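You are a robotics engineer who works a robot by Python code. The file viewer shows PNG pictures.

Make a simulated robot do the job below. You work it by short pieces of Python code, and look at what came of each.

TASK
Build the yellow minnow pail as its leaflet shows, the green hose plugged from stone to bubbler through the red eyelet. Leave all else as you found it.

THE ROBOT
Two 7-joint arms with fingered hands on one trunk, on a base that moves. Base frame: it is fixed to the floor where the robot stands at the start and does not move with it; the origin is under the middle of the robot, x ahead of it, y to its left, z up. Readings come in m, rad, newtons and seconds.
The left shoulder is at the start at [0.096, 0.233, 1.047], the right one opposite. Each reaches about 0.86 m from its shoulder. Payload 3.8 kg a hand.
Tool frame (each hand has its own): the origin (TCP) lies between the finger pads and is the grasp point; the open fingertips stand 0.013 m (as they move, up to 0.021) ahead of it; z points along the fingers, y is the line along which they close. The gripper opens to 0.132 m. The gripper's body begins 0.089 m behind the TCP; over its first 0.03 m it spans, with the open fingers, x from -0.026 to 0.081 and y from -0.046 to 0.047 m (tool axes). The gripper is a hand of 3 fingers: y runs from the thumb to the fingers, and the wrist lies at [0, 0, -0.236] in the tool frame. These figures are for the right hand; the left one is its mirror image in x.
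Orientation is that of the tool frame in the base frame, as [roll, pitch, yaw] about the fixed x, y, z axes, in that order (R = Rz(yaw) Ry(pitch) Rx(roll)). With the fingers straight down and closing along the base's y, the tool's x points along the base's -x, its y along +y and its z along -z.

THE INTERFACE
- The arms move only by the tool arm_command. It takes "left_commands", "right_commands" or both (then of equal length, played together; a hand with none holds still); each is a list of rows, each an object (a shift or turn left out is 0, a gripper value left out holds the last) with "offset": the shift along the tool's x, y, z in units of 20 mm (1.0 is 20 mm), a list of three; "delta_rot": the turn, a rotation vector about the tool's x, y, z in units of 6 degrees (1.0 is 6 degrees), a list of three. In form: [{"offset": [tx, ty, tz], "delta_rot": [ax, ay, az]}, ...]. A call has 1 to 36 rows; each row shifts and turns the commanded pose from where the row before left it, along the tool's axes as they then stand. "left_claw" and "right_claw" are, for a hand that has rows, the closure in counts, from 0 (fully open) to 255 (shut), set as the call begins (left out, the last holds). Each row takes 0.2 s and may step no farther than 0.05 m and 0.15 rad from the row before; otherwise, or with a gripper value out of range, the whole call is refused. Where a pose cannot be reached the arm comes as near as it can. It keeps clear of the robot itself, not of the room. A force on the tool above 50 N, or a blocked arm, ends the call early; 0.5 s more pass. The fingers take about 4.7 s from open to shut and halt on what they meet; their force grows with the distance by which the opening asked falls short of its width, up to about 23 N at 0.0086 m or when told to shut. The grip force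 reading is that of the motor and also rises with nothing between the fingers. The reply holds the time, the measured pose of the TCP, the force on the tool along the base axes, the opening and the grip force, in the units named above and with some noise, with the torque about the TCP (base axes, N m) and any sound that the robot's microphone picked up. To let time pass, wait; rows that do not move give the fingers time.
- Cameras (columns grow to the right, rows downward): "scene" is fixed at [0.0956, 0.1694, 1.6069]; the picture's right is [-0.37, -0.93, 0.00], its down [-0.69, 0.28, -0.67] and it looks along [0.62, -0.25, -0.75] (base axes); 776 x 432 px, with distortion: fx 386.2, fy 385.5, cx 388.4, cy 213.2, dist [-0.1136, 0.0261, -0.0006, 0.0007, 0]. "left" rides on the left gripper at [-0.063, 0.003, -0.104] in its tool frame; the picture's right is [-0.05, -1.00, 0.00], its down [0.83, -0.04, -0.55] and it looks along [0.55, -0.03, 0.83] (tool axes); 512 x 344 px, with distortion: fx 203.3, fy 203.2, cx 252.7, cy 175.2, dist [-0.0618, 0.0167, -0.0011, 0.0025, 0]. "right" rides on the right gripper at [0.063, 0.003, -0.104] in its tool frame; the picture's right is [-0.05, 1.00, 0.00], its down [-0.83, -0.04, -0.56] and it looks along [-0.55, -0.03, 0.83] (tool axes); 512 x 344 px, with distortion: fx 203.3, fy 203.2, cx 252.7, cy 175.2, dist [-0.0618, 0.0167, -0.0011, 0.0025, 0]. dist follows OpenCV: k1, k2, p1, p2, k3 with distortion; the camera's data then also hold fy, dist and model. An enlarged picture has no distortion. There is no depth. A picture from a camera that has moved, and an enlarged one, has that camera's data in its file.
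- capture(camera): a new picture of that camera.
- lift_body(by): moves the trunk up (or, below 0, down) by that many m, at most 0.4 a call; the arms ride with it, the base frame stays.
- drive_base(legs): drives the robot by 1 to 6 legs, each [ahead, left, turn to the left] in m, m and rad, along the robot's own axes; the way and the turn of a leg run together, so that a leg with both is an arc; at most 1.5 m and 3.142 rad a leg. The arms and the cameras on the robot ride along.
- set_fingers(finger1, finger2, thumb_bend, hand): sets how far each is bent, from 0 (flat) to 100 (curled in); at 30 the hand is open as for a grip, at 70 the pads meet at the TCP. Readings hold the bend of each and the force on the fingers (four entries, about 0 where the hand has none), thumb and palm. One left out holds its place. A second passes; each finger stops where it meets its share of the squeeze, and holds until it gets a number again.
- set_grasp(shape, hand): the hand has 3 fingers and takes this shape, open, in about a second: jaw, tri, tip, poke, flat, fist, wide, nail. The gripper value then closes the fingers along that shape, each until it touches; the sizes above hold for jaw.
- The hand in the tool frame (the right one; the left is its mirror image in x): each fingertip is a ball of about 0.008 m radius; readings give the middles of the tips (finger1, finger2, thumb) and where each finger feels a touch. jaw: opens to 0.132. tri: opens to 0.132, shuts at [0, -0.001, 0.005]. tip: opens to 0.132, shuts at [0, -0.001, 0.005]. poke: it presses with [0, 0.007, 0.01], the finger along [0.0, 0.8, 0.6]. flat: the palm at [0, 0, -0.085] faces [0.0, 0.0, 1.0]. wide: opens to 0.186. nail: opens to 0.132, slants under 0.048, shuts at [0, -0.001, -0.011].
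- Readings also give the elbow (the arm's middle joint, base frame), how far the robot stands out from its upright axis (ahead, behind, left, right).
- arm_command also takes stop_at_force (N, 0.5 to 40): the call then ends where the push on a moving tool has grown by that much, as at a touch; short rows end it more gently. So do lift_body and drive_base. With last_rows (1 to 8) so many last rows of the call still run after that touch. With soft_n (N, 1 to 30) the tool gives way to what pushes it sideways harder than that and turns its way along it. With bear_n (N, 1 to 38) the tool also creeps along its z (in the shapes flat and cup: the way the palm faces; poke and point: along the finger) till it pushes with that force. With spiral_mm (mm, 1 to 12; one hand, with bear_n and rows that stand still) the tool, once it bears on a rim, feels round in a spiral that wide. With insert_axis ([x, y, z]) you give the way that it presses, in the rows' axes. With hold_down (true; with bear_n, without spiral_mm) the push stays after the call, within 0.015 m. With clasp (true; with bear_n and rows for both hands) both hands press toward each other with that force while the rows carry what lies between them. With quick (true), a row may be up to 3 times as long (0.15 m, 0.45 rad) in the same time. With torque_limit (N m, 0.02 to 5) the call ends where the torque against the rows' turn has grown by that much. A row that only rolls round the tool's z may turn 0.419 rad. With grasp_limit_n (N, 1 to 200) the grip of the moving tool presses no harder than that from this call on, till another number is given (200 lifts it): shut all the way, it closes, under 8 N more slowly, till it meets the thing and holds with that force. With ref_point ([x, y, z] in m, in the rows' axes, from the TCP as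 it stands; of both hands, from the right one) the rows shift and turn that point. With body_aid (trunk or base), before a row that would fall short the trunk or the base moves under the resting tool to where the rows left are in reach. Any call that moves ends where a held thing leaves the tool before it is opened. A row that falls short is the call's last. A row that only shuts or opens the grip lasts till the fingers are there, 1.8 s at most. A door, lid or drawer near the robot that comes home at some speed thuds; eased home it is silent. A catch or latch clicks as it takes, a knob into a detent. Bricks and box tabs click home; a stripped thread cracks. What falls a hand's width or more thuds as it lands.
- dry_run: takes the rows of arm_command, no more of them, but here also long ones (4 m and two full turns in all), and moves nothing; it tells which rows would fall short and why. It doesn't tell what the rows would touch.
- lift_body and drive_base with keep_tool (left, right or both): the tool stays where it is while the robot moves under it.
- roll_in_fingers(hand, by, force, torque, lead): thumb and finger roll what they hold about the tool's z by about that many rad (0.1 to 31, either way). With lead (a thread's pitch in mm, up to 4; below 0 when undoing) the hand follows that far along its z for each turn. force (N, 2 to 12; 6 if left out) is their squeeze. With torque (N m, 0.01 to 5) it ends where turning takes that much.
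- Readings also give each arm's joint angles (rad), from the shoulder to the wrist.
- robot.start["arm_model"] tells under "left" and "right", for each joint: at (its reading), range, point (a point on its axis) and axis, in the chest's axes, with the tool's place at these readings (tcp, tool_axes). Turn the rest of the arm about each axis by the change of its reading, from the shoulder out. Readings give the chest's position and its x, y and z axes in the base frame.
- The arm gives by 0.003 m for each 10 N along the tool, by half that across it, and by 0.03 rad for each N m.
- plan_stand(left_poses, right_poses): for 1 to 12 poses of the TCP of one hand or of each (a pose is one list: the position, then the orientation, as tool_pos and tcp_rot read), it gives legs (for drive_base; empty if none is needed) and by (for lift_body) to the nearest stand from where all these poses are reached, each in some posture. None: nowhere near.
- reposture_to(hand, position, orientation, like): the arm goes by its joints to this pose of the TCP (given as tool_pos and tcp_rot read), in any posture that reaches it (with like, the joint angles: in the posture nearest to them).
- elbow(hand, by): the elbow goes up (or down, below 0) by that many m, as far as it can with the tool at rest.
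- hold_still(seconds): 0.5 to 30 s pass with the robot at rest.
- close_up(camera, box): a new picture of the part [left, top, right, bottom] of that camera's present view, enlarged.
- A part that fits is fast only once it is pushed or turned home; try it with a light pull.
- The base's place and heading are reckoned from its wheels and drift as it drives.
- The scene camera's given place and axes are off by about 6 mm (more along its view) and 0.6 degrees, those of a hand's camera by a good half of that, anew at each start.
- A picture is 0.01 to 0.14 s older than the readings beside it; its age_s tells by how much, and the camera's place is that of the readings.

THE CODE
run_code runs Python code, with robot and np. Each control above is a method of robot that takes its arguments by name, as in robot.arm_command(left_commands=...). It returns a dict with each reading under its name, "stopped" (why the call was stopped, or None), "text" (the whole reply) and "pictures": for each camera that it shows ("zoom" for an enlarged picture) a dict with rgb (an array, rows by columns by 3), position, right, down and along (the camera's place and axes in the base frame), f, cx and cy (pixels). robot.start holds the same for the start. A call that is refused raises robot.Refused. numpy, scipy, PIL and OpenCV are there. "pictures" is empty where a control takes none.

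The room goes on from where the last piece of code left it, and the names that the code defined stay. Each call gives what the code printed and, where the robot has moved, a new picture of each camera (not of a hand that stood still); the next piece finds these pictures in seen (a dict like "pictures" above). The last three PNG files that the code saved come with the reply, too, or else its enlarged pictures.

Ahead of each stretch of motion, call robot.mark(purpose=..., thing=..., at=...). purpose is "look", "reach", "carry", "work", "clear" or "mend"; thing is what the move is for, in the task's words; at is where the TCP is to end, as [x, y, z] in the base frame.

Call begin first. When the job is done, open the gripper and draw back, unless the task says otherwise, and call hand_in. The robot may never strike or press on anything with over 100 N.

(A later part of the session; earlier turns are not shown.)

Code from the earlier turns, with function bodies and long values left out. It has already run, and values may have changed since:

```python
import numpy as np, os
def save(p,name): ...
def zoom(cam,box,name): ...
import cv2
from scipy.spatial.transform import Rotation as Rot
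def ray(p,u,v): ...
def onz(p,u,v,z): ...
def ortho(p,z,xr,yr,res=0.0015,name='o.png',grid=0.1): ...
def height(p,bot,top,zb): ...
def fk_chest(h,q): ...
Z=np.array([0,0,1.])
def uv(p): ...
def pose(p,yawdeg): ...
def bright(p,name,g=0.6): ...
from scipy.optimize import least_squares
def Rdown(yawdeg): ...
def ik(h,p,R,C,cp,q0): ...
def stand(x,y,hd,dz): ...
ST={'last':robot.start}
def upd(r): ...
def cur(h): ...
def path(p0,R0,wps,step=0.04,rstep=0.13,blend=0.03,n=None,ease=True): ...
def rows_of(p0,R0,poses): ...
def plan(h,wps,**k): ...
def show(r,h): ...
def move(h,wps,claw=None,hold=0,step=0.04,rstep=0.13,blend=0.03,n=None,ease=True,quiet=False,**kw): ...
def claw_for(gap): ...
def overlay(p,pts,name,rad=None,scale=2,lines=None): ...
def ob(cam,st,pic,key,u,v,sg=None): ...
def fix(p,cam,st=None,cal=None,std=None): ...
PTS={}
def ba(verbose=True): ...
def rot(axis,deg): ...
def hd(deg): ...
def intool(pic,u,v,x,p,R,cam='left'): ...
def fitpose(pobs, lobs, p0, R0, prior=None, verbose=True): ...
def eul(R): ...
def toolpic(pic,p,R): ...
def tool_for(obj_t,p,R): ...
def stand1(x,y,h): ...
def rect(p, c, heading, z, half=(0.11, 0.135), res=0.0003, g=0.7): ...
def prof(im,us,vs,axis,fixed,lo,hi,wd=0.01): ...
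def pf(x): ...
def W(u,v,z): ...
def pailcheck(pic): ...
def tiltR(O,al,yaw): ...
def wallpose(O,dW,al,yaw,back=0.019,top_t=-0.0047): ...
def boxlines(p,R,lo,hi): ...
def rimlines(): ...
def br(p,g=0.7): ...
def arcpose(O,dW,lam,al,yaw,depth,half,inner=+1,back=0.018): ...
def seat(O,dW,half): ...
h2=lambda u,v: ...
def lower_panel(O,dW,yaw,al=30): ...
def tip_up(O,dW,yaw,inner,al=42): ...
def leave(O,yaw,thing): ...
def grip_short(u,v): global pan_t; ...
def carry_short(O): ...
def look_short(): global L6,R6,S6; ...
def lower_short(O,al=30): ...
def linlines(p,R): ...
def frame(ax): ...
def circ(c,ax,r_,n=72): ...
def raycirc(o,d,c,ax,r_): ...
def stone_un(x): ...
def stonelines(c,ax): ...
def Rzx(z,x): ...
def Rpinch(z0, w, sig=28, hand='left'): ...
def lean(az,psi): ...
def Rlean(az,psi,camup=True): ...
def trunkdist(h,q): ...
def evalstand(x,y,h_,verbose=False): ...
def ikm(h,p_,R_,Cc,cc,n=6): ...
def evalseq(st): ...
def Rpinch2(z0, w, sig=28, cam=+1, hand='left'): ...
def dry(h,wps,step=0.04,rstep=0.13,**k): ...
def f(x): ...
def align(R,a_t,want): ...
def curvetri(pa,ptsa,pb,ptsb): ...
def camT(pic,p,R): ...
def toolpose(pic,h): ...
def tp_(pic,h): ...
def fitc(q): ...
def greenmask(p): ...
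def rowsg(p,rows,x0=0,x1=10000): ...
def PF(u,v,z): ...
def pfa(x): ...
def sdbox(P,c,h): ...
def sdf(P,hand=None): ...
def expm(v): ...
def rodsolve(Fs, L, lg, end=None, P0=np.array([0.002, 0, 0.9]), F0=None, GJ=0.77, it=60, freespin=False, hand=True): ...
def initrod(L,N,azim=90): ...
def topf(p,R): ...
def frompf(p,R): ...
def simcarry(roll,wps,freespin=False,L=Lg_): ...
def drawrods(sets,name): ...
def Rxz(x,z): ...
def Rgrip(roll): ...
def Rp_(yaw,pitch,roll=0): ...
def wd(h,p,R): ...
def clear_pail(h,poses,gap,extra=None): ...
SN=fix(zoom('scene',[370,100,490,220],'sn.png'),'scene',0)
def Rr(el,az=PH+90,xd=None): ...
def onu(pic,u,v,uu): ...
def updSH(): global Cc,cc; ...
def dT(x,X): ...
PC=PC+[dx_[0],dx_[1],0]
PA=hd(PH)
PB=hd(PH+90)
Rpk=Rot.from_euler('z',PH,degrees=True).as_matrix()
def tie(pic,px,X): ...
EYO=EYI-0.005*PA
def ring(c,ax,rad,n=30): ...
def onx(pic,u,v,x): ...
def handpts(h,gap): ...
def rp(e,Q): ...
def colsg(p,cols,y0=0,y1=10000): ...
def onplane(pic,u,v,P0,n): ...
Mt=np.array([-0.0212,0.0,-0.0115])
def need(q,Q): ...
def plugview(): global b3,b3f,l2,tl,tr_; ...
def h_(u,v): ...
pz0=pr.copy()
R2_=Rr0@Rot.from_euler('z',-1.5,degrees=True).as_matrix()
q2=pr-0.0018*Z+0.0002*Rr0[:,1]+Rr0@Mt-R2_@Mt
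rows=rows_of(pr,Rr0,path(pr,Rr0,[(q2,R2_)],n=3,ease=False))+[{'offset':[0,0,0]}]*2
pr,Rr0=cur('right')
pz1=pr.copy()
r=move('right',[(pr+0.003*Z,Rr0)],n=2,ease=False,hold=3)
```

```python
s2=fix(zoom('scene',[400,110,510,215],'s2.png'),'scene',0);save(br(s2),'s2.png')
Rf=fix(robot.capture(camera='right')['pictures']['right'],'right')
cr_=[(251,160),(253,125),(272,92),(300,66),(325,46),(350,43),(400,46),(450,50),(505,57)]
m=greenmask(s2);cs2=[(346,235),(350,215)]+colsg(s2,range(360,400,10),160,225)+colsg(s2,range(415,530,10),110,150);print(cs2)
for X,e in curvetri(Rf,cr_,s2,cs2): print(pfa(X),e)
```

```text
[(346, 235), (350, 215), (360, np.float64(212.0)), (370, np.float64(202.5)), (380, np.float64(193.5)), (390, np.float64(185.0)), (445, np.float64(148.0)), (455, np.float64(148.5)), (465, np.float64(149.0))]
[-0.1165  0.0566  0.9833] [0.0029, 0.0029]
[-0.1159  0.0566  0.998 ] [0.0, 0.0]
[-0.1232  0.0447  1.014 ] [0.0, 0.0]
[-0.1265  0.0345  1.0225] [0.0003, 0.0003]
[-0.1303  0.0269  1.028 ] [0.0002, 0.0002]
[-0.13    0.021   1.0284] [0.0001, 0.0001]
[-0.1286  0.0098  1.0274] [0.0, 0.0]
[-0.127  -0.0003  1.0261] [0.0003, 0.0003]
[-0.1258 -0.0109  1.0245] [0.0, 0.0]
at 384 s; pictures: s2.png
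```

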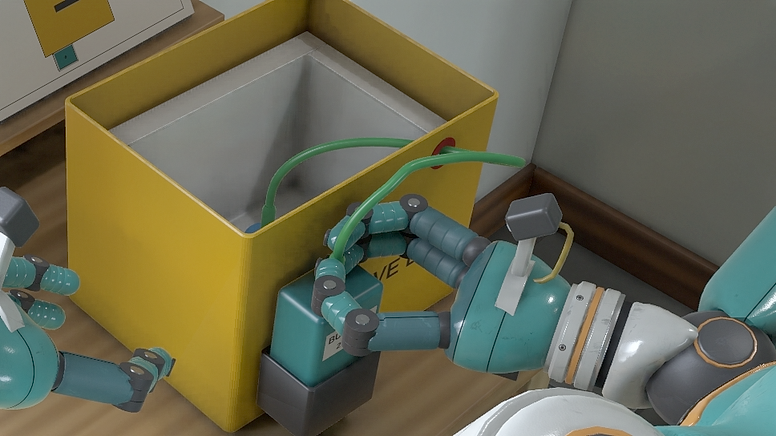

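```python
pr,Rr0=cur('right')
q0_=pr-0.002*Z
Rfin=Rpk@Rzx(lean(50,85),Z)
wr=[(q0_-0.028*Rr0[:,2]+0.004*Z,Rr0),(PF(-0.185,0.025,0.968),Rpk@Rzx(lean(46,88),Z)),(PF(-0.22,-0.08,0.98),Rfin)]
ps=path(q0_,Rr0,wr,step=0.022,rstep=0.1,blend=0.012)
HC=np.array([[-0.1232,0.0447,1.014],[-0.13,0.021,1.028],[-0.127,0,1.026],[-0.128,-0.03,1.02],[-0.13,-0.06,1.01],[-0.13,-0.08,0.995],[-0.115,-0.08,0.98],[-0.10,-0.068,0.976]]);H=handpts('right',0.02)
dh=[round(float((np.linalg.norm(np.array([pfa(x) for x in q+H[:,:3]@Q.T])[:,None]-HC[None],axis=2).min(1)-H[:,3]).min()),3) for q,Q in ps];print(dh,[wd('right',*x) for x in ps])
d=dry('right',wr,step=0.022,rstep=0.1,blend=0.012)
if 'every row' in d['text'] and min(dh)>0.012:
    r=move('right',[(q0_,Rr0)],n=1,quiet=True)
    robot.mark(purpose='clear',thing='green hose',at=[float(x) for x in wr[-1][0]])
    r=move('right',[],claw=claw_for(0.018),hold=2)
    if ST['last']['right_finger_gap']>0.014 and max(ST['last']['right_finger forces'])<1:
        r=move('right',wr,step=0.022,rstep=0.1,blend=0.012)
    s2=fix(zoom('scene',[365,95,505,225],'s2.png'),'scene',0);save(br(s2),'s2.png')
    s3=fix(zoom('scene',[215,195,360,315],'s3.png'),'scene',0)
```

```text
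[0.03, 0.029, 0.035, 0.039, 0.044, 0.046, 0.048, 0.049, 0.054, 0.066, 0.073] [0.321, 0.303, 0.289, 0.28, 0.275, 0.27, 0.265, 0.262, 0.261, 0.263, 0.264]
every row is in reach
right fingertips at the last pose, as now bent (base frame): [[0.642, -0.409, 0.993], [0.645, -0.413, 0.969], [0.625, -0.405, 0.981]]
t 386.2 stop: None
  right pos [ 0.7111 -0.2234  0.965 ] rpy [-59.2 -90.  -77.8] F [-0.1, -0.3, -0.4] T [0.0, -0.01, 0.02] gap 0.0174 gf 0.0 ff [0.1, 0.0, 0.0, 0.0, 0.1, 0.1] bend [70.0, 70.0, 54.0] q [1.503, 0.62, -1.676, 2.224, 2.527, 1.239, 0.23]
  > right joints allow a turn about the tool's z of: [4.014, -4.189]
t 388.8 stop: None
  right pos [ 0.6416 -0.3995  0.9775] rpy [177.8 -85.1  69.2] F [0.2, 0.0, 0.1] T [-0.02, -0.03, 0.02] gap 0.0173 gf 0.0 ff [0.0, 0.1, 0.1, 0.1, 0.0, 0.1] bend [70.0, 70.0, 54.0] q [1.407, 1.497, -1.716, 2.466, 1.545, 0.461, 1.129]
  > right joints allow a turn about the tool's z of: [1.745, -4.014]
at 389 s; pictures: scene, right, s2.png, s3.png
```

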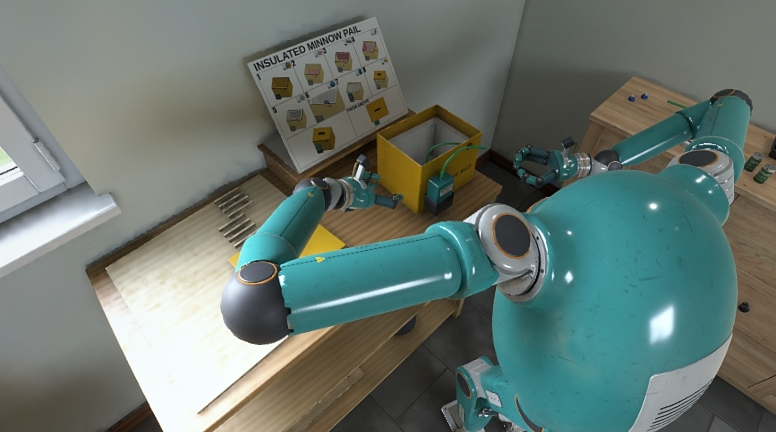

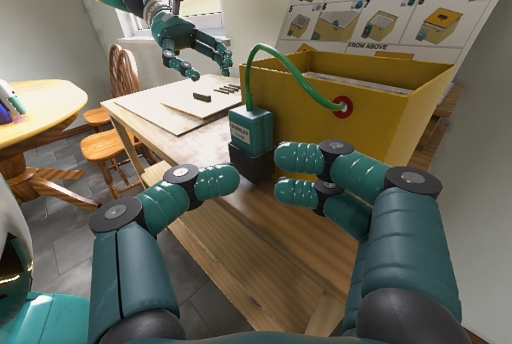

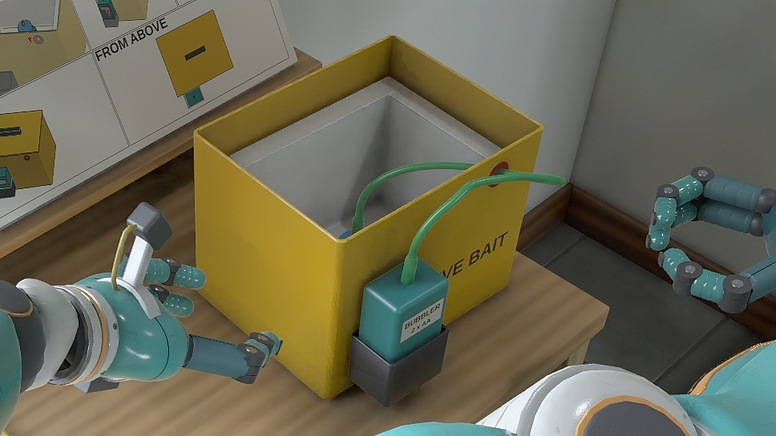

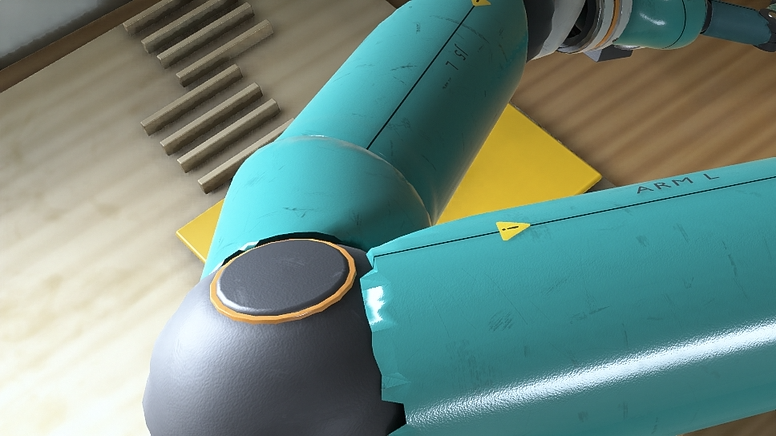

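```python
SN2=fix(zoom('scene',[370,100,490,220],'sn.png'),'scene',0)
im=np.concatenate([br(SN,0.6)['rgb'][170:270,320:420],br(SN2,0.6)['rgb'][170:270,320:420]],1);save(cv2.resize(im,None,fx=6,fy=6,interpolation=cv2.INTER_CUBIC),'cmp.png')
LC=np.mean([PTS[k] for k in('lidBL','lidBR','lidFL','lidFR')],0)
lv=(PTS['lidBL']-PTS['lidBR']+PTS['lidFL']-PTS['lidFR']);LH=np.degrees(np.arctan2(lv[1],lv[0]));print(LC,LH)
Rl_=Rxz(hd(LH),-Z);gl=np.r_[LC[:2],0.860]
p,R=cur('left')
wl=[(gl+0.07*Z-0.02*hd(LH),Rl_),(gl+0.04*Z,Rl_)]
Rpl=Rxz(PB,-Z)
d=dry('left',wl+[(gl,Rl_)])
d=dry('left',wl+[(gl,Rl_),(gl+0.08*Z,Rl_),(PF(0.0,0.27,1.06),Rpl),(PF(0.008,0,1.05),Rpl),(PF(0,0,1.015),Rpl)])
pailcheck(zoom('scene',[370,95,490,175],'sn.png'))
```

```text
[0.7024 0.1798 0.84  ] 114.30616453357882
every row is in reach
left fingertips at the last pose, as now bent (base frame): [[0.743, 0.184, 0.855], [0.733, 0.206, 0.855], [0.668, 0.164, 0.856]]
every row is in reach
left fingertips at the last pose, as now bent (base frame): [[0.866, -0.258, 1.01], [0.859, -0.235, 1.01], [0.789, -0.269, 1.011]]
front inner [-85.3, -88.6, -85.3] left inner [[(113.4, 18), (111.9, 10), (110.4, 38), (109.5, 12)], [(113.1, 42), (111.3, 33), (110.1, 33), (109.2, 11)]]
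at 389 s; pictures: scene, cmp.png, sn.png
```

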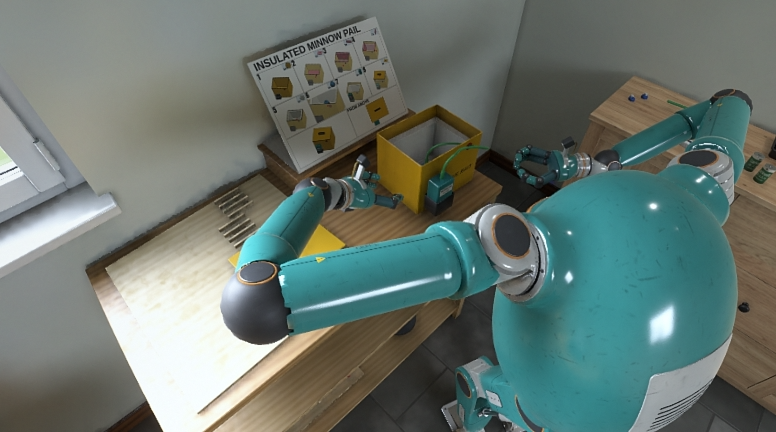

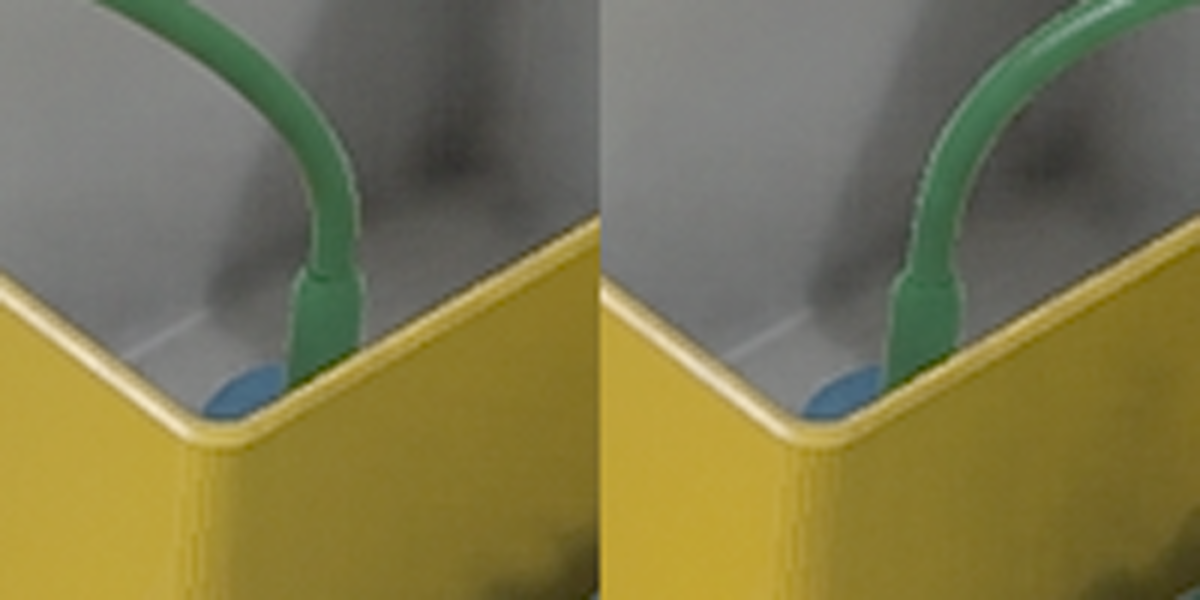

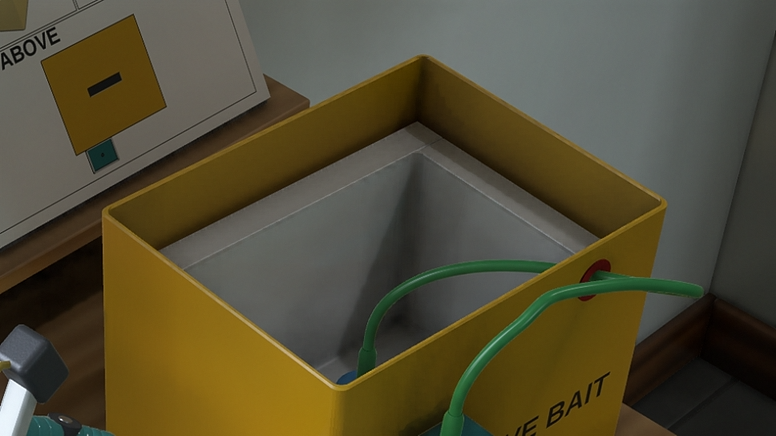

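```python
robot.mark(purpose='reach',thing='lid',at=[float(x) for x in gl])
r=move('left',wl,claw=claw_for(0.042),step=0.035,rstep=0.12)
LL=fix(robot.capture(camera='left')['pictures']['left'],'left')
Rlid=Rot.from_euler('z',LH-90,degrees=True).as_matrix()
overlay(LL,[np.r_[LC[:2],0.865]],'o1.png',scale=2,lines=boxlines(LC,Rlid,[-0.09,-0.1145,0],[0.09,0.1145,0])[:1]+boxlines(LC,Rlid,[-0.008,-0.035,0],[0.008,0.035,0.025]))
rz=fix(zoom('right',[150,60,250,135],'rz.png'),'right')
```

```text
t 391.4 stop: None
  left pos [0.703  0.1791 0.9008] rpy [-179.9   -0.3  114.2] F [0.1, 0.3, 0.3] T [-0.01, -0.04, -0.01] gap 0.0415 gf 0.1 ff [0.0, 0.0, 0.0, 0.0, 0.1, 0.0] bend [57.0, 57.0, 58.0] q [1.962, 1.871, -1.957, 1.733, -1.33, 1.218, -2.513]
  > left joints allow a turn about the tool's z of: [0.349, -5.411]
at 391 s; pictures: scene, left, o1.png, rz.png
```

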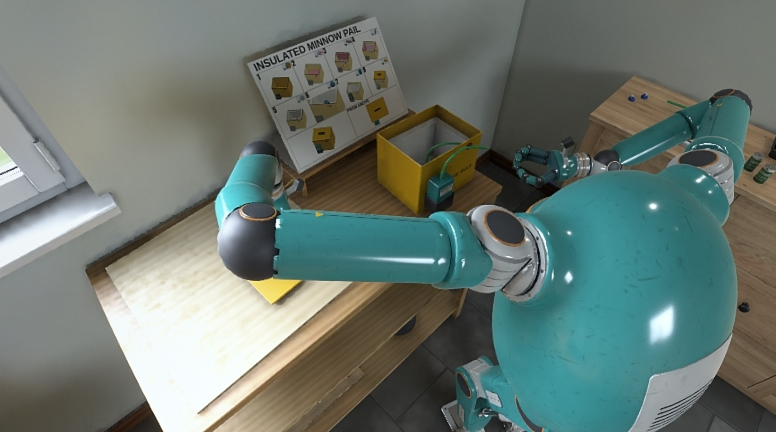

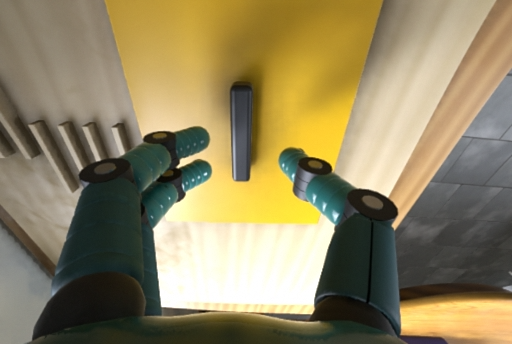

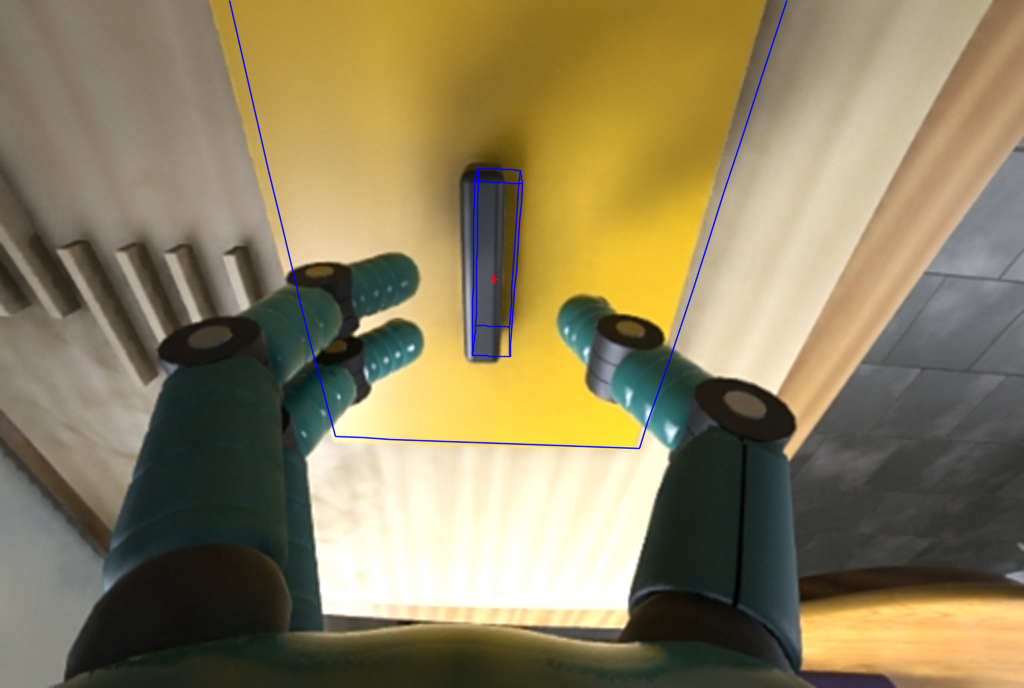

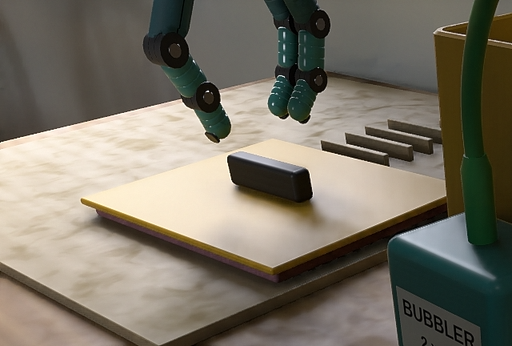

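```python
def lf(u,v,z): return Rlid.T@(onz(LL,*h_(u,v),z)-LC)
E=[lf(213,0,0.84),lf(281,290,0.84),lf(765,0,0.84),lf(678,320,0.84),lf(400,442,0.84),lf(620,447,0.84)];print(np.array(E))
h0,h1=lf(482,180,0.866),lf(483,360,0.866);print(h0,h1)
ang=np.mean([-np.arctan2(E[1][0]-E[0][0],E[1][1]-E[0][1]),-np.arctan2(E[3][0]-E[2][0],E[3][1]-E[2][1]),np.arctan2(E[4][1]-E[5][1],E[4][0]-E[5][0])]);print(np.degrees(ang))
hc=(h0+h1)/2;LC2=np.r_[(LC+Rlid@hc)[:2],0.84];LH2=LH+np.degrees(ang)
Rl_=Rxz(hd(LH2),-Z);gl=np.r_[LC2[:2],0.860];print(gl)
r=move('left',[(gl,Rl_)],n=5,claw=claw_for(0.032))
r=move('left',[],claw=255,hold=4,grasp_limit_n=15)
print(ST['last']['left_fingertips'])
LL2=robot.capture(camera='left')['pictures']['left'];save(cv2.resize(LL2['rgb'],None,fx=2,fy=2,interpolation=cv2.INTER_CUBIC),'o1.png')
rz=fix(zoom('right',[150,60,250,135],'rz.png'),'right')
```

```text
[[ 0.0954 -0.0829  0.    ]
 [ 0.0976  0.0208  0.    ]
 [-0.0832 -0.0916  0.    ]
 [-0.088   0.0272  0.    ]
 [ 0.0516  0.1169  0.    ]
 [-0.0787  0.1144  0.    ]]
[ 0.0052 -0.0356  0.026 ] [0.0032 0.0367 0.026 ]
0.7202892909591665
[0.706  0.1821 0.86  ]
t 392.7 stop: None
  left pos [0.7066 0.1817 0.8585] rpy [-180.     0.1  114.8] F [0.0, -0.5, 0.3] T [-0.05, 0.0, 0.01] gap 0.0321 gf 0.2 ff [0.1, 0.0, 0.1, 0.1, 0.0, 0.0] bend [60.0, 60.0, 61.0] q [1.871, 1.817, -1.99, 1.7, -1.316, 1.087, -2.522]
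  > left joints allow a turn about the tool's z of: [0.349, -5.411]
t 394.7 stop: None
  left pos [0.7066 0.1823 0.8581] rpy [180.    0.1 114.9] F [0.1, 0.1, -0.1] T [0.04, 0.0, 0.01] gap 0.0122 gf 14.7 ff [6.9, 6.8, 0.1, 0.1, 13.8, 0.1] bend [66.0, 66.0, 67.0] q [1.871, 1.815, -1.99, 1.7, -1.318, 1.086, -2.52]
  > left_touch: [[-0.0118, 0.0093, 0.0054], [0.0116, 0.0093, 0.0046], [-0.0007, -0.0069, 0.0038]]
  > left joints allow a turn about the tool's z of: [0.349, -5.411]
[[-0.0118, 0.0145, 0.0051], [0.0127, 0.0142, 0.005], [0.0004, -0.0125, 0.0047]]
at 395 s; pictures: scene, left, o1.png, rz.png
```

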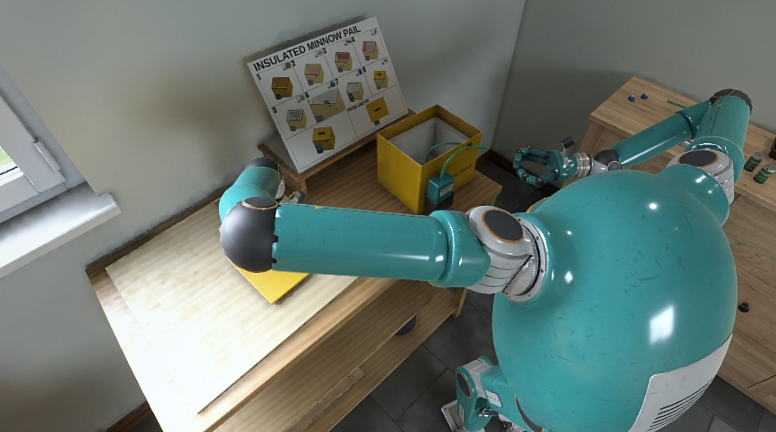

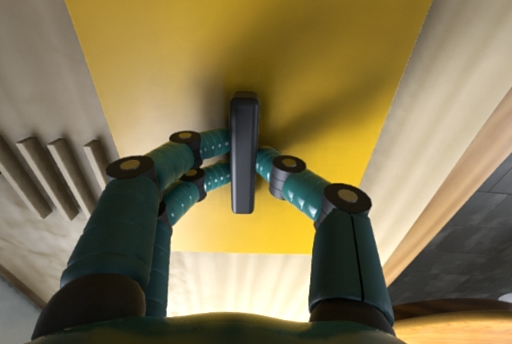

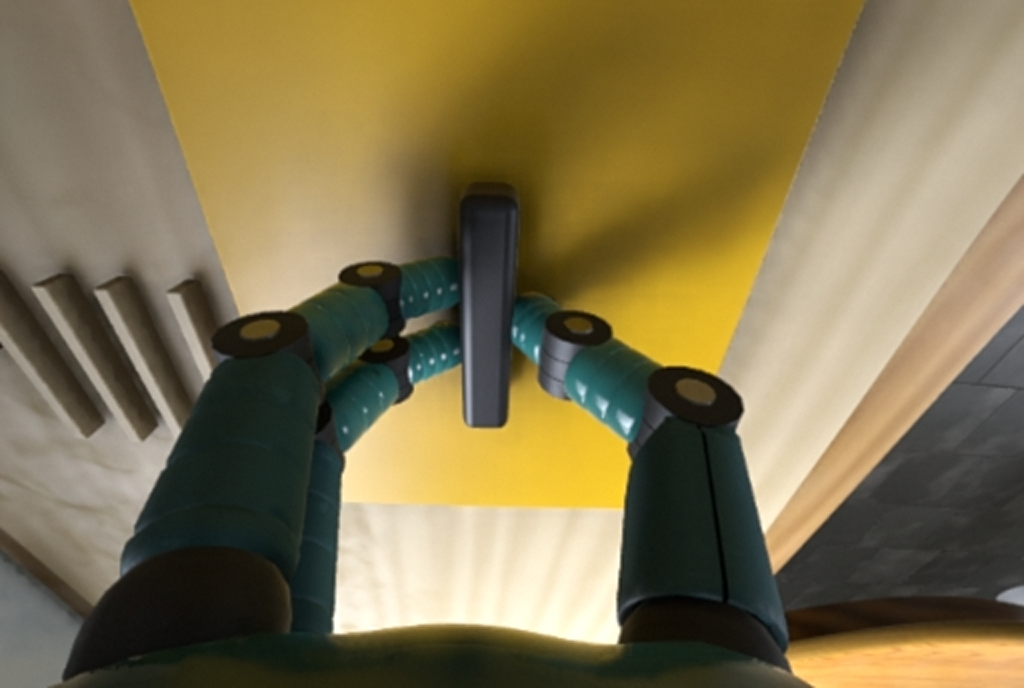

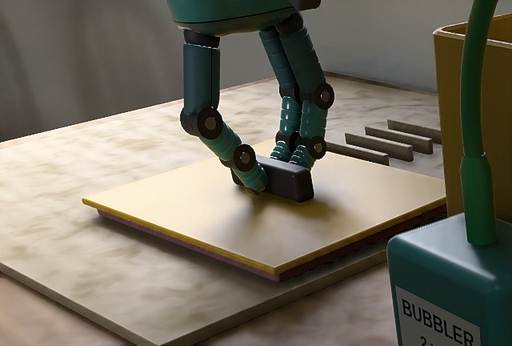

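```python
Lt2=tp_(LL2,'left');pp_,RR_=toolpose(LL2,'left');zt0=pp_[2]-0.84;print(zt0)
E=np.array([onz(Lt2,*h_(*c),zt0) for c in((131,0),(236,305),(863,0),(722,365),(350,502),(615,508))]);print(E)
angt=np.mean([np.arctan2(E[1,1]-E[0,1],E[1,0]-E[0,0]),np.arctan2(E[3,1]-E[2,1],E[3,0]-E[2,0]),-np.arctan2(E[4,0]-E[5,0],E[4,1]-E[5,1])])
hh=[onz(Lt2,*h_(*c),zt0-0.025) for c in((490,196),(485,426))];print(hh,np.degrees(angt))
lid_t=(np.array([E[4:,0].mean()-0.115,E[:4,1].mean(),zt0]),Rot.from_euler('z',angt).as_matrix());print(lid_t[0])
p,R=cur('left')
ph_,Rh_=tool_for(lid_t,PF(0,0,1.020),Rpl)
wl=[(p+0.04*Z,R),(PF(0.014,0.33,1.03),Rh_),(PF(0.012,0.2,1.062),Rh_),(ph_+0.018*Z+0.006*PA+0.02*PB,Rh_),(ph_,Rh_)]
ps=path(p,R,wl,step=0.032,blend=0.03);print([pfa(a).round(3).tolist() for a,b in ps])
d=dry('left',wl,step=0.032)
if 'every row' in d['text']:
    robot.mark(purpose='carry',thing='lid',at=[float(x) for x in ph_-0.021*Z])
    r=move('left',wl,step=0.032,hold=2);print(r.get('left_mean force'))
    rz=fix(zoom('right',[225,20,475,140],'rz.png'),'right');save(cv2.resize(br(rz)['rgb'],None,fx=2,fy=2,interpolation=cv2.INTER_CUBIC),'rz.png')
    s2=fix(zoom('scene',[365,85,505,215],'s2.png'),'scene',0);save(br(s2),'s2.png')
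```

```text
0.019508462232702306
[[-0.0762  0.0925  0.0195]
 [ 0.0082  0.0916  0.0195]
 [-0.0852 -0.0878  0.0195]
 [ 0.0251 -0.0902  0.0195]
 [ 0.1195  0.0687  0.0195]
 [ 0.1167 -0.0669  0.0195]]
[array([-0.0385,  0.0012, -0.0055]), array([ 0.0375,  0.0005, -0.0055])] -1.0104667077547103
[0.0031 0.0015 0.0195]
[[0.015, 0.455, 0.874], [0.014, 0.446, 0.902], [0.014, 0.428, 0.926], [0.014, 0.407, 0.949], [0.014, 0.385, 0.972], [0.014, 0.363, 0.995], [0.014, 0.341, 1.017], [0.014, 0.315, 1.032], [0.013, 0.286, 1.041], [0.013, 0.255, 1.048], [0.012, 0.224, 1.056], [0.012, 0.194, 1.06], [0.01, 0.162, 1.061], [0.009, 0.131, 1.06], [0.008, 0.099, 1.06], [0.007, 0.068, 1.059], [0.005, 0.037, 1.057], [0.002, 0.009, 1.05], [-0.002, -0.003, 1.04]]
every row is in reach
left fingertips at the last pose, as now bent (base frame): [[0.842, -0.267, 1.038], [0.836, -0.244, 1.038], [0.813, -0.263, 1.039]]
t 399.2 stop: None
  left pos [ 0.8251 -0.2614  1.0424] rpy [179.9   0.2 106.4] F [-0.1, 0.4, -1.1] T [-0.02, 0.0, 0.03] gap 0.0122 gf 14.8 ff [6.8, 6.9, 0.1, 0.0, 13.5, 0.0] bend [66.0, 66.0, 67.0] q [2.253, 0.85, -1.681, 1.393, -1.101, 1.48, -1.874]
  > left_touch: [[-0.0126, 0.0091, 0.0054], [0.0107, 0.0091, 0.0059], [-0.0005, -0.0059, 0.0039]]
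  > left joints allow a turn about the tool's z of: [1.222, -5.236]
[0.04, 0.07, -1.1]
at 399 s; pictures: scene, left, rz.png, s2.png
```

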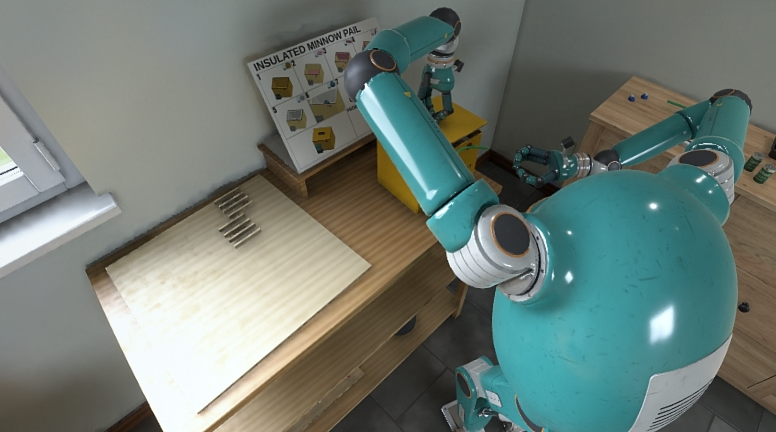

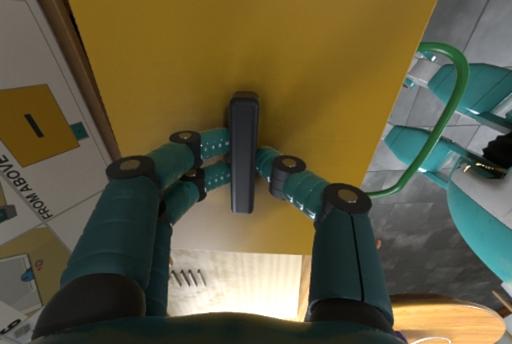

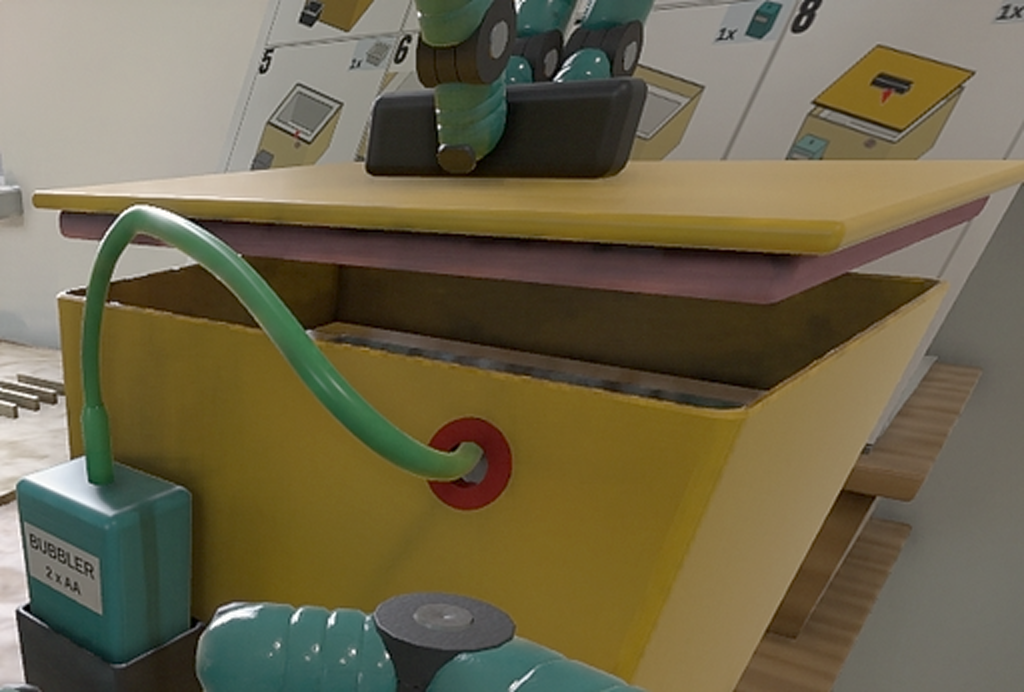

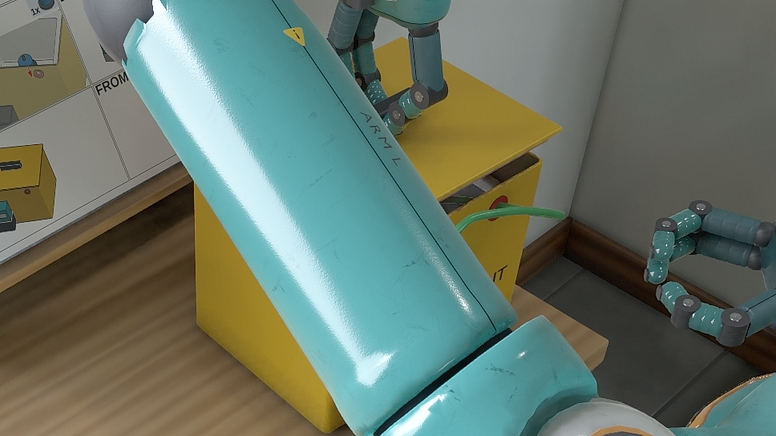

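```python
rz2=fix(zoom('right',[390,45,500,115],'rz2.png'),'right');save(cv2.resize(br(rz2)['rgb'],None,fx=2,fy=2,interpolation=cv2.INTER_CUBIC),'rz2.png')
s4=fix(zoom('scene',[435,90,500,150],'s4.png'),'scene',0);save(cv2.resize(br(s4)['rgb'],None,fx=2,fy=2,interpolation=cv2.INTER_CUBIC),'s4.png')
LL3=robot.capture(camera='left')['pictures']['left'];pp_,RR_=toolpose(LL3,'left')
Lp=pp_+RR_@lid_t[0];LR=RR_@lid_t[1];print(pfa(Lp),eul(Rpk.T@LR))
rim=boxlines(PC,Rpk,[-0.085,-0.110,0],[0.085,0.110,0])[:1]+boxlines(PC,Rpk,[-0.088,-0.113,0],[0.088,0.113,0])[:1]
overlay(br(rz),[EYO],'o1.png',scale=2,lines=rim+boxlines(Lp,LR,[-0.115,-0.090,0],[0.115,0.090,0])[:1]+boxlines(Lp,LR,[-0.108,-0.083,0.014],[0.108,0.083,0.014])[:1])
```

```text
[-0.0006 -0.0004  1.0244] [179.76   0.15  90.24]
at 399 s; pictures: rz2.png, s4.png, o1.png
```

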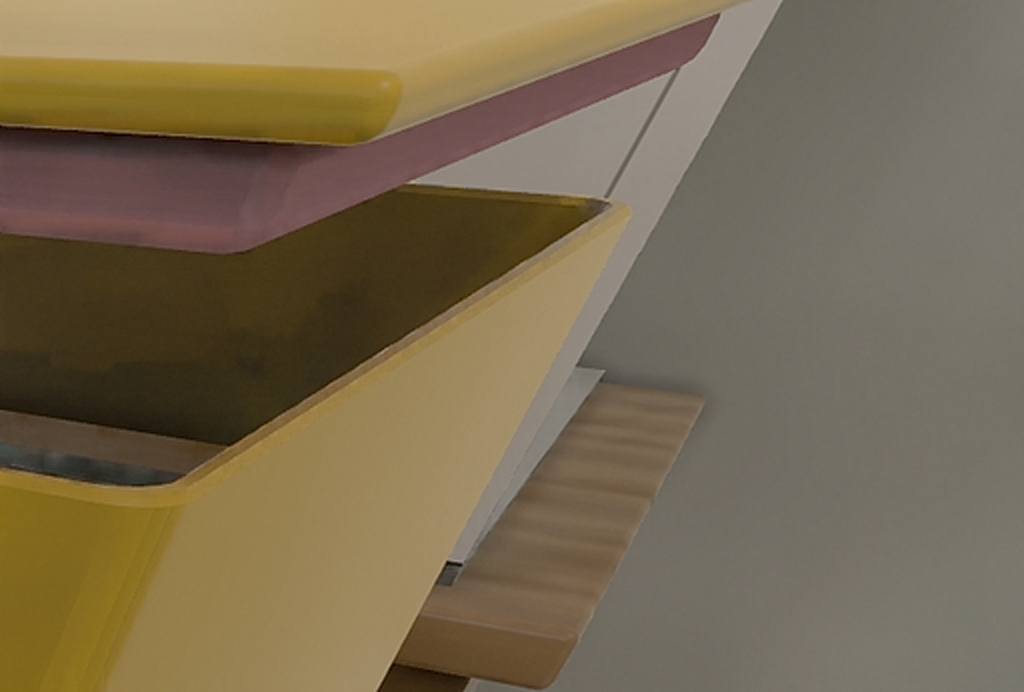

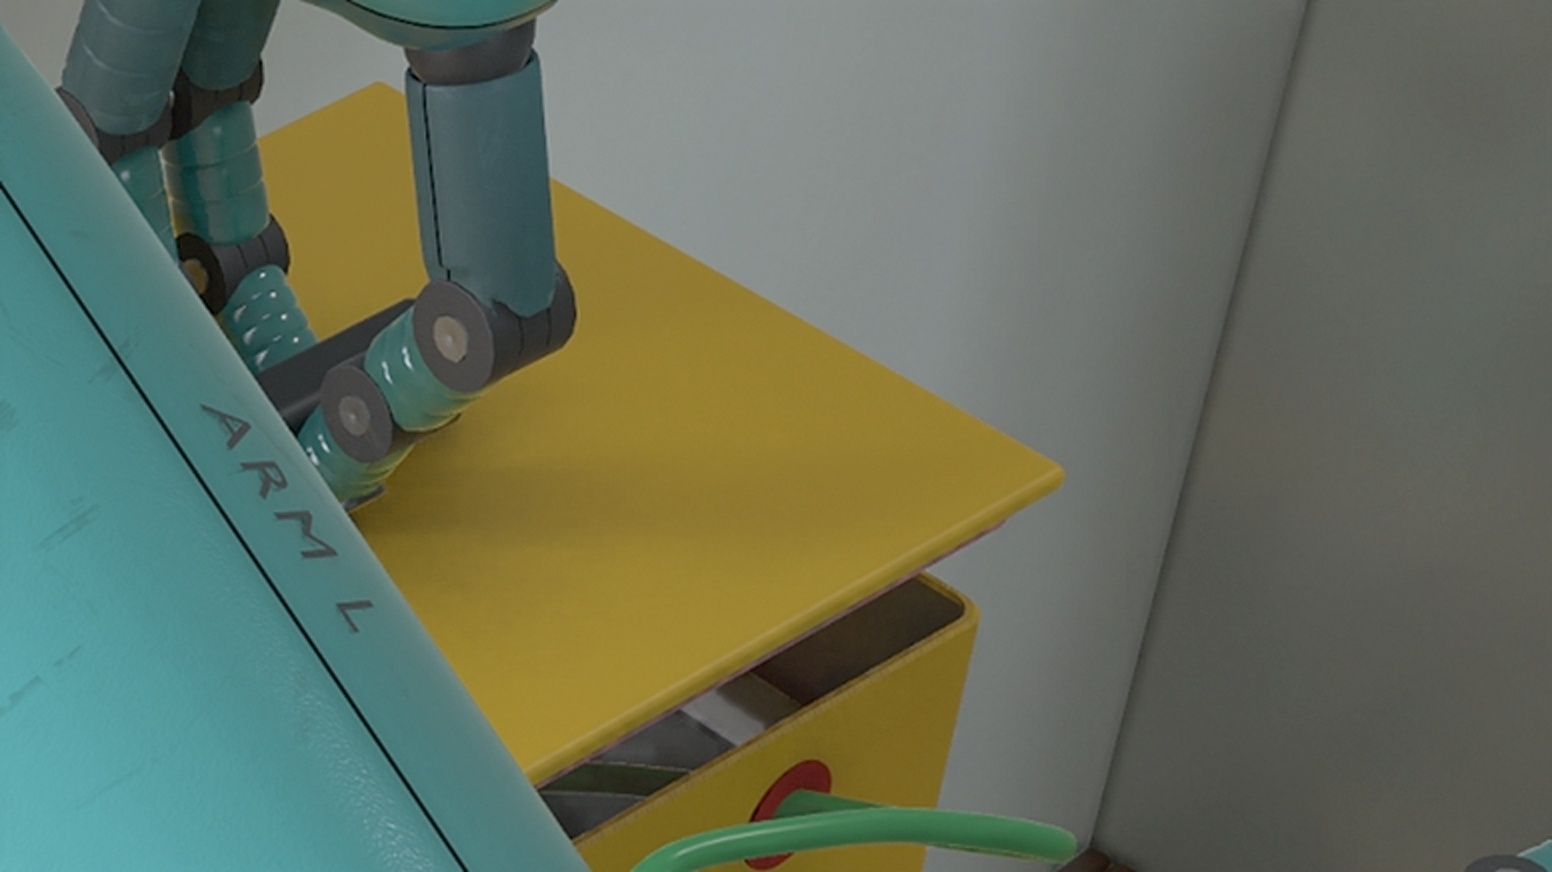

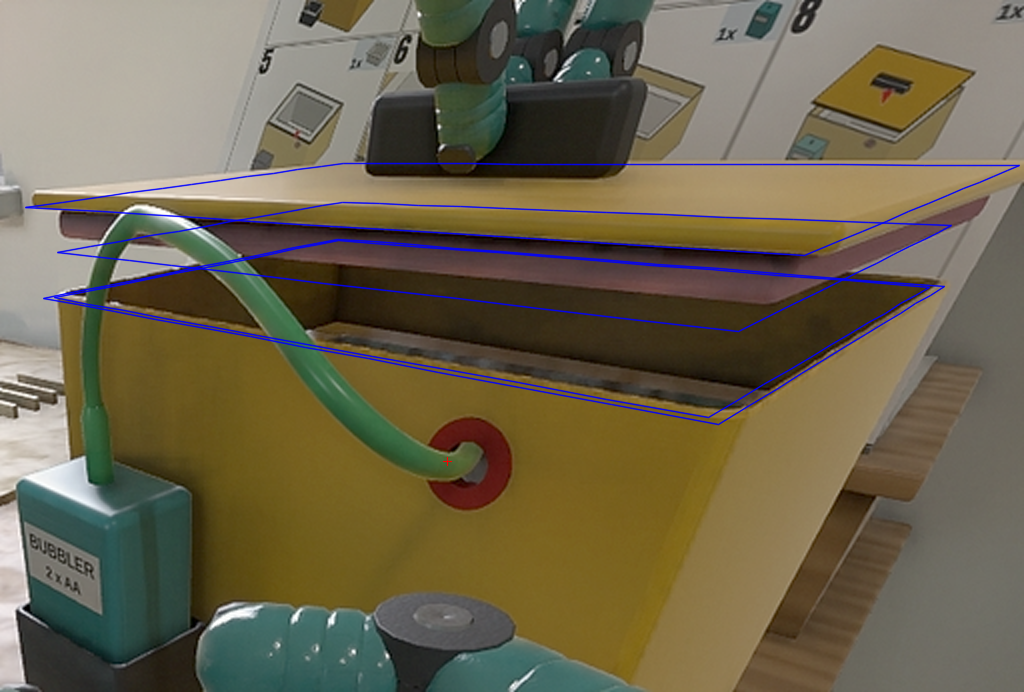

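```python
ex,ey,ez=np.eye(3)
# (picture key, object, point on line (pail/lid frame), direction, pixels)
OB=[('r2','p',(-0.085,0,0),ey,[(20,470),(140,486)]),('r2','p',(0,-0.110,0),ex,[(240,443),(560,237)]),('r2','p',(0.0875,0,0),ey,[(420,184),(570,195)]),
    ('r2','p',(0.083,-0.113,0),ez,[(610,250),(450,555)]),('r1','p',(-0.0875,0.110,0),ez,[(58,305),(69,440)]),
    ('s','p',(-0.085,0,0),ey,[(600,823),(945,627)]),('s','p',(0,-0.1125,0),ex,[(930,574),(965,595)]),
    ('r2','l',(-0.0885,0,-0.004),ey,[(20,127),(330,145)]),('r2','l',(0,-0.1143,-0.0037),ex,[(400,132),(720,12)]),
    ('r1','l',(-0.090,0.114,-0.002),ez,[(33,200)]),('r1','l',(0.089,0,0),ey,[(700,160),(950,160)]),('r1','l',(0,0.114,0),ex,[(80,186),(300,167)]),
    ('s','l',(0,-0.1143,-0.0004),ex,[(560,183),(1040,456)]),('s','l',(0.0897,0,-0.0004),ey,[(270,133),(370,86)]),('s','l',(-0.0897,0,-0.0036),ey,[(545,783),(1050,490)])]
pics={'r2':rz2,'r1':rz,'s':s4}
def resf(x):
    out=[];RL=Rot.from_rotvec(x[3:6]).as_matrix();tL=x[:3]
    for k,ob,P0,dv,pxs in OB:
        P0=np.array(P0,float);dv=np.array(dv)
        if ob=='l':P0=RL@P0+tL;dv=RL@dv
        for px in pxs:
            o,d=ray(pics[k],*h_(*px));o=Rpk.T@(o-PC);d=Rpk.T@d
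            if k=='s':o=o+x[12:15]
            else:o=o+x[6:9];d=Rot.from_rotvec(x[9:12]).apply(d)
            n=np.cross(d,dv);out.append((P0-o)@n/np.linalg.norm(n)/0.0003)
    return np.r_[out,x[6:9]/0.003,x[9:12]/0.008,x[12:15]/0.0006,x[3:6]/0.02]
x0=np.zeros(15);x0[2]=0.029
s_=least_squares(resf,x0,x_scale=0.001);print(s_.x[:3]*1000,np.degrees(s_.x[3:6]),s_.x[6:9]*1000,np.degrees(s_.x[9:12]),s_.x[12:]*1000);print(s_.fun.round(1))
print(np.sqrt(np.diag(np.linalg.inv(s_.jac.T@s_.jac)))[:6]*1000)
```

```text
[-3.8532 -2.8703 30.3869] [-0.4825  1.143  -0.0607] [-3.5858  4.7625  0.669 ] [-0.374   0.2714 -0.411 ] [ 0.3282  0.6739 -0.0976]
[-0.1 -1.6 -1.3 -0.6  0.5  0.2  1.5 -0.3  0.1 -0.1  0.1  0.3 -0.3 -0.5  1.3  1.   0.7 -0.4 -0.1 -1.1 -1.2  1.3 -1.4 -0.3  0.2  0.6  1.3  0.7 -2.4 -1.2  1.6
  0.2 -0.8  0.6 -0.9  0.5  1.1 -0.2 -0.4  1.  -0.1]
[0.3114 0.3462 0.3649 3.5028 1.5422 2.7152]
at 399 s; pictures: none, as the robot has not moved
```

```python
p,R=cur('left');Lp=p+R@lid_t[0]
dR=Rot.from_rotvec(Rpk@np.radians([0.4,-0.9,0.05])).as_matrix();Rn_=dR@R
q=Lp+Rpk@np.array([0.0036,0.0027,-0.0125])-Rn_@lid_t[0]
r=move('left',[(q,Rn_)],n=4,hold=1,stop_at_force=3)
def lidview():
    global rz,rz2,s4
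    rz=fix(zoom('right',[225,20,475,140],'rz.png'),'right');save(cv2.resize(br(rz)['rgb'],None,fx=2,fy=2,interpolation=cv2.INTER_CUBIC),'rz.png')
    rz2=fix(zoom('right',[390,45,500,115],'rz2.png'),'right');save(cv2.resize(br(rz2)['rgb'],None,fx=2,fy=2,interpolation=cv2.INTER_CUBIC),'rz2.png')
    s4=fix(zoom('scene',[435,90,500,150],'s4.png'),'scene',0);save(cv2.resize(br(s4)['rgb'],None,fx=2,fy=2,interpolation=cv2.INTER_CUBIC),'s4.png')
lidview()
```

```text
t 400.4 stop: None
  left pos [ 0.8281 -0.2561  1.0295] rpy [179.   -0.1 106.4] F [-0.3, -0.3, -1.5] T [-0.01, -0.01, 0.03] gap 0.0122 gf 14.7 ff [6.8, 6.8, 0.1, 0.0, 13.6, 0.0] bend [66.0, 66.0, 67.0] q [2.238, 0.857, -1.691, 1.417, -1.131, 1.454, -1.864]
  > left_touch: [[-0.012, 0.0087, 0.0045], [0.0117, 0.0093, 0.0047], [-0.0003, -0.0067, 0.0041]]
  > left joints allow a turn about the tool's z of: [1.222, -5.236]
at 400 s; pictures: scene, left, rz.png, rz2.png, s4.png
```

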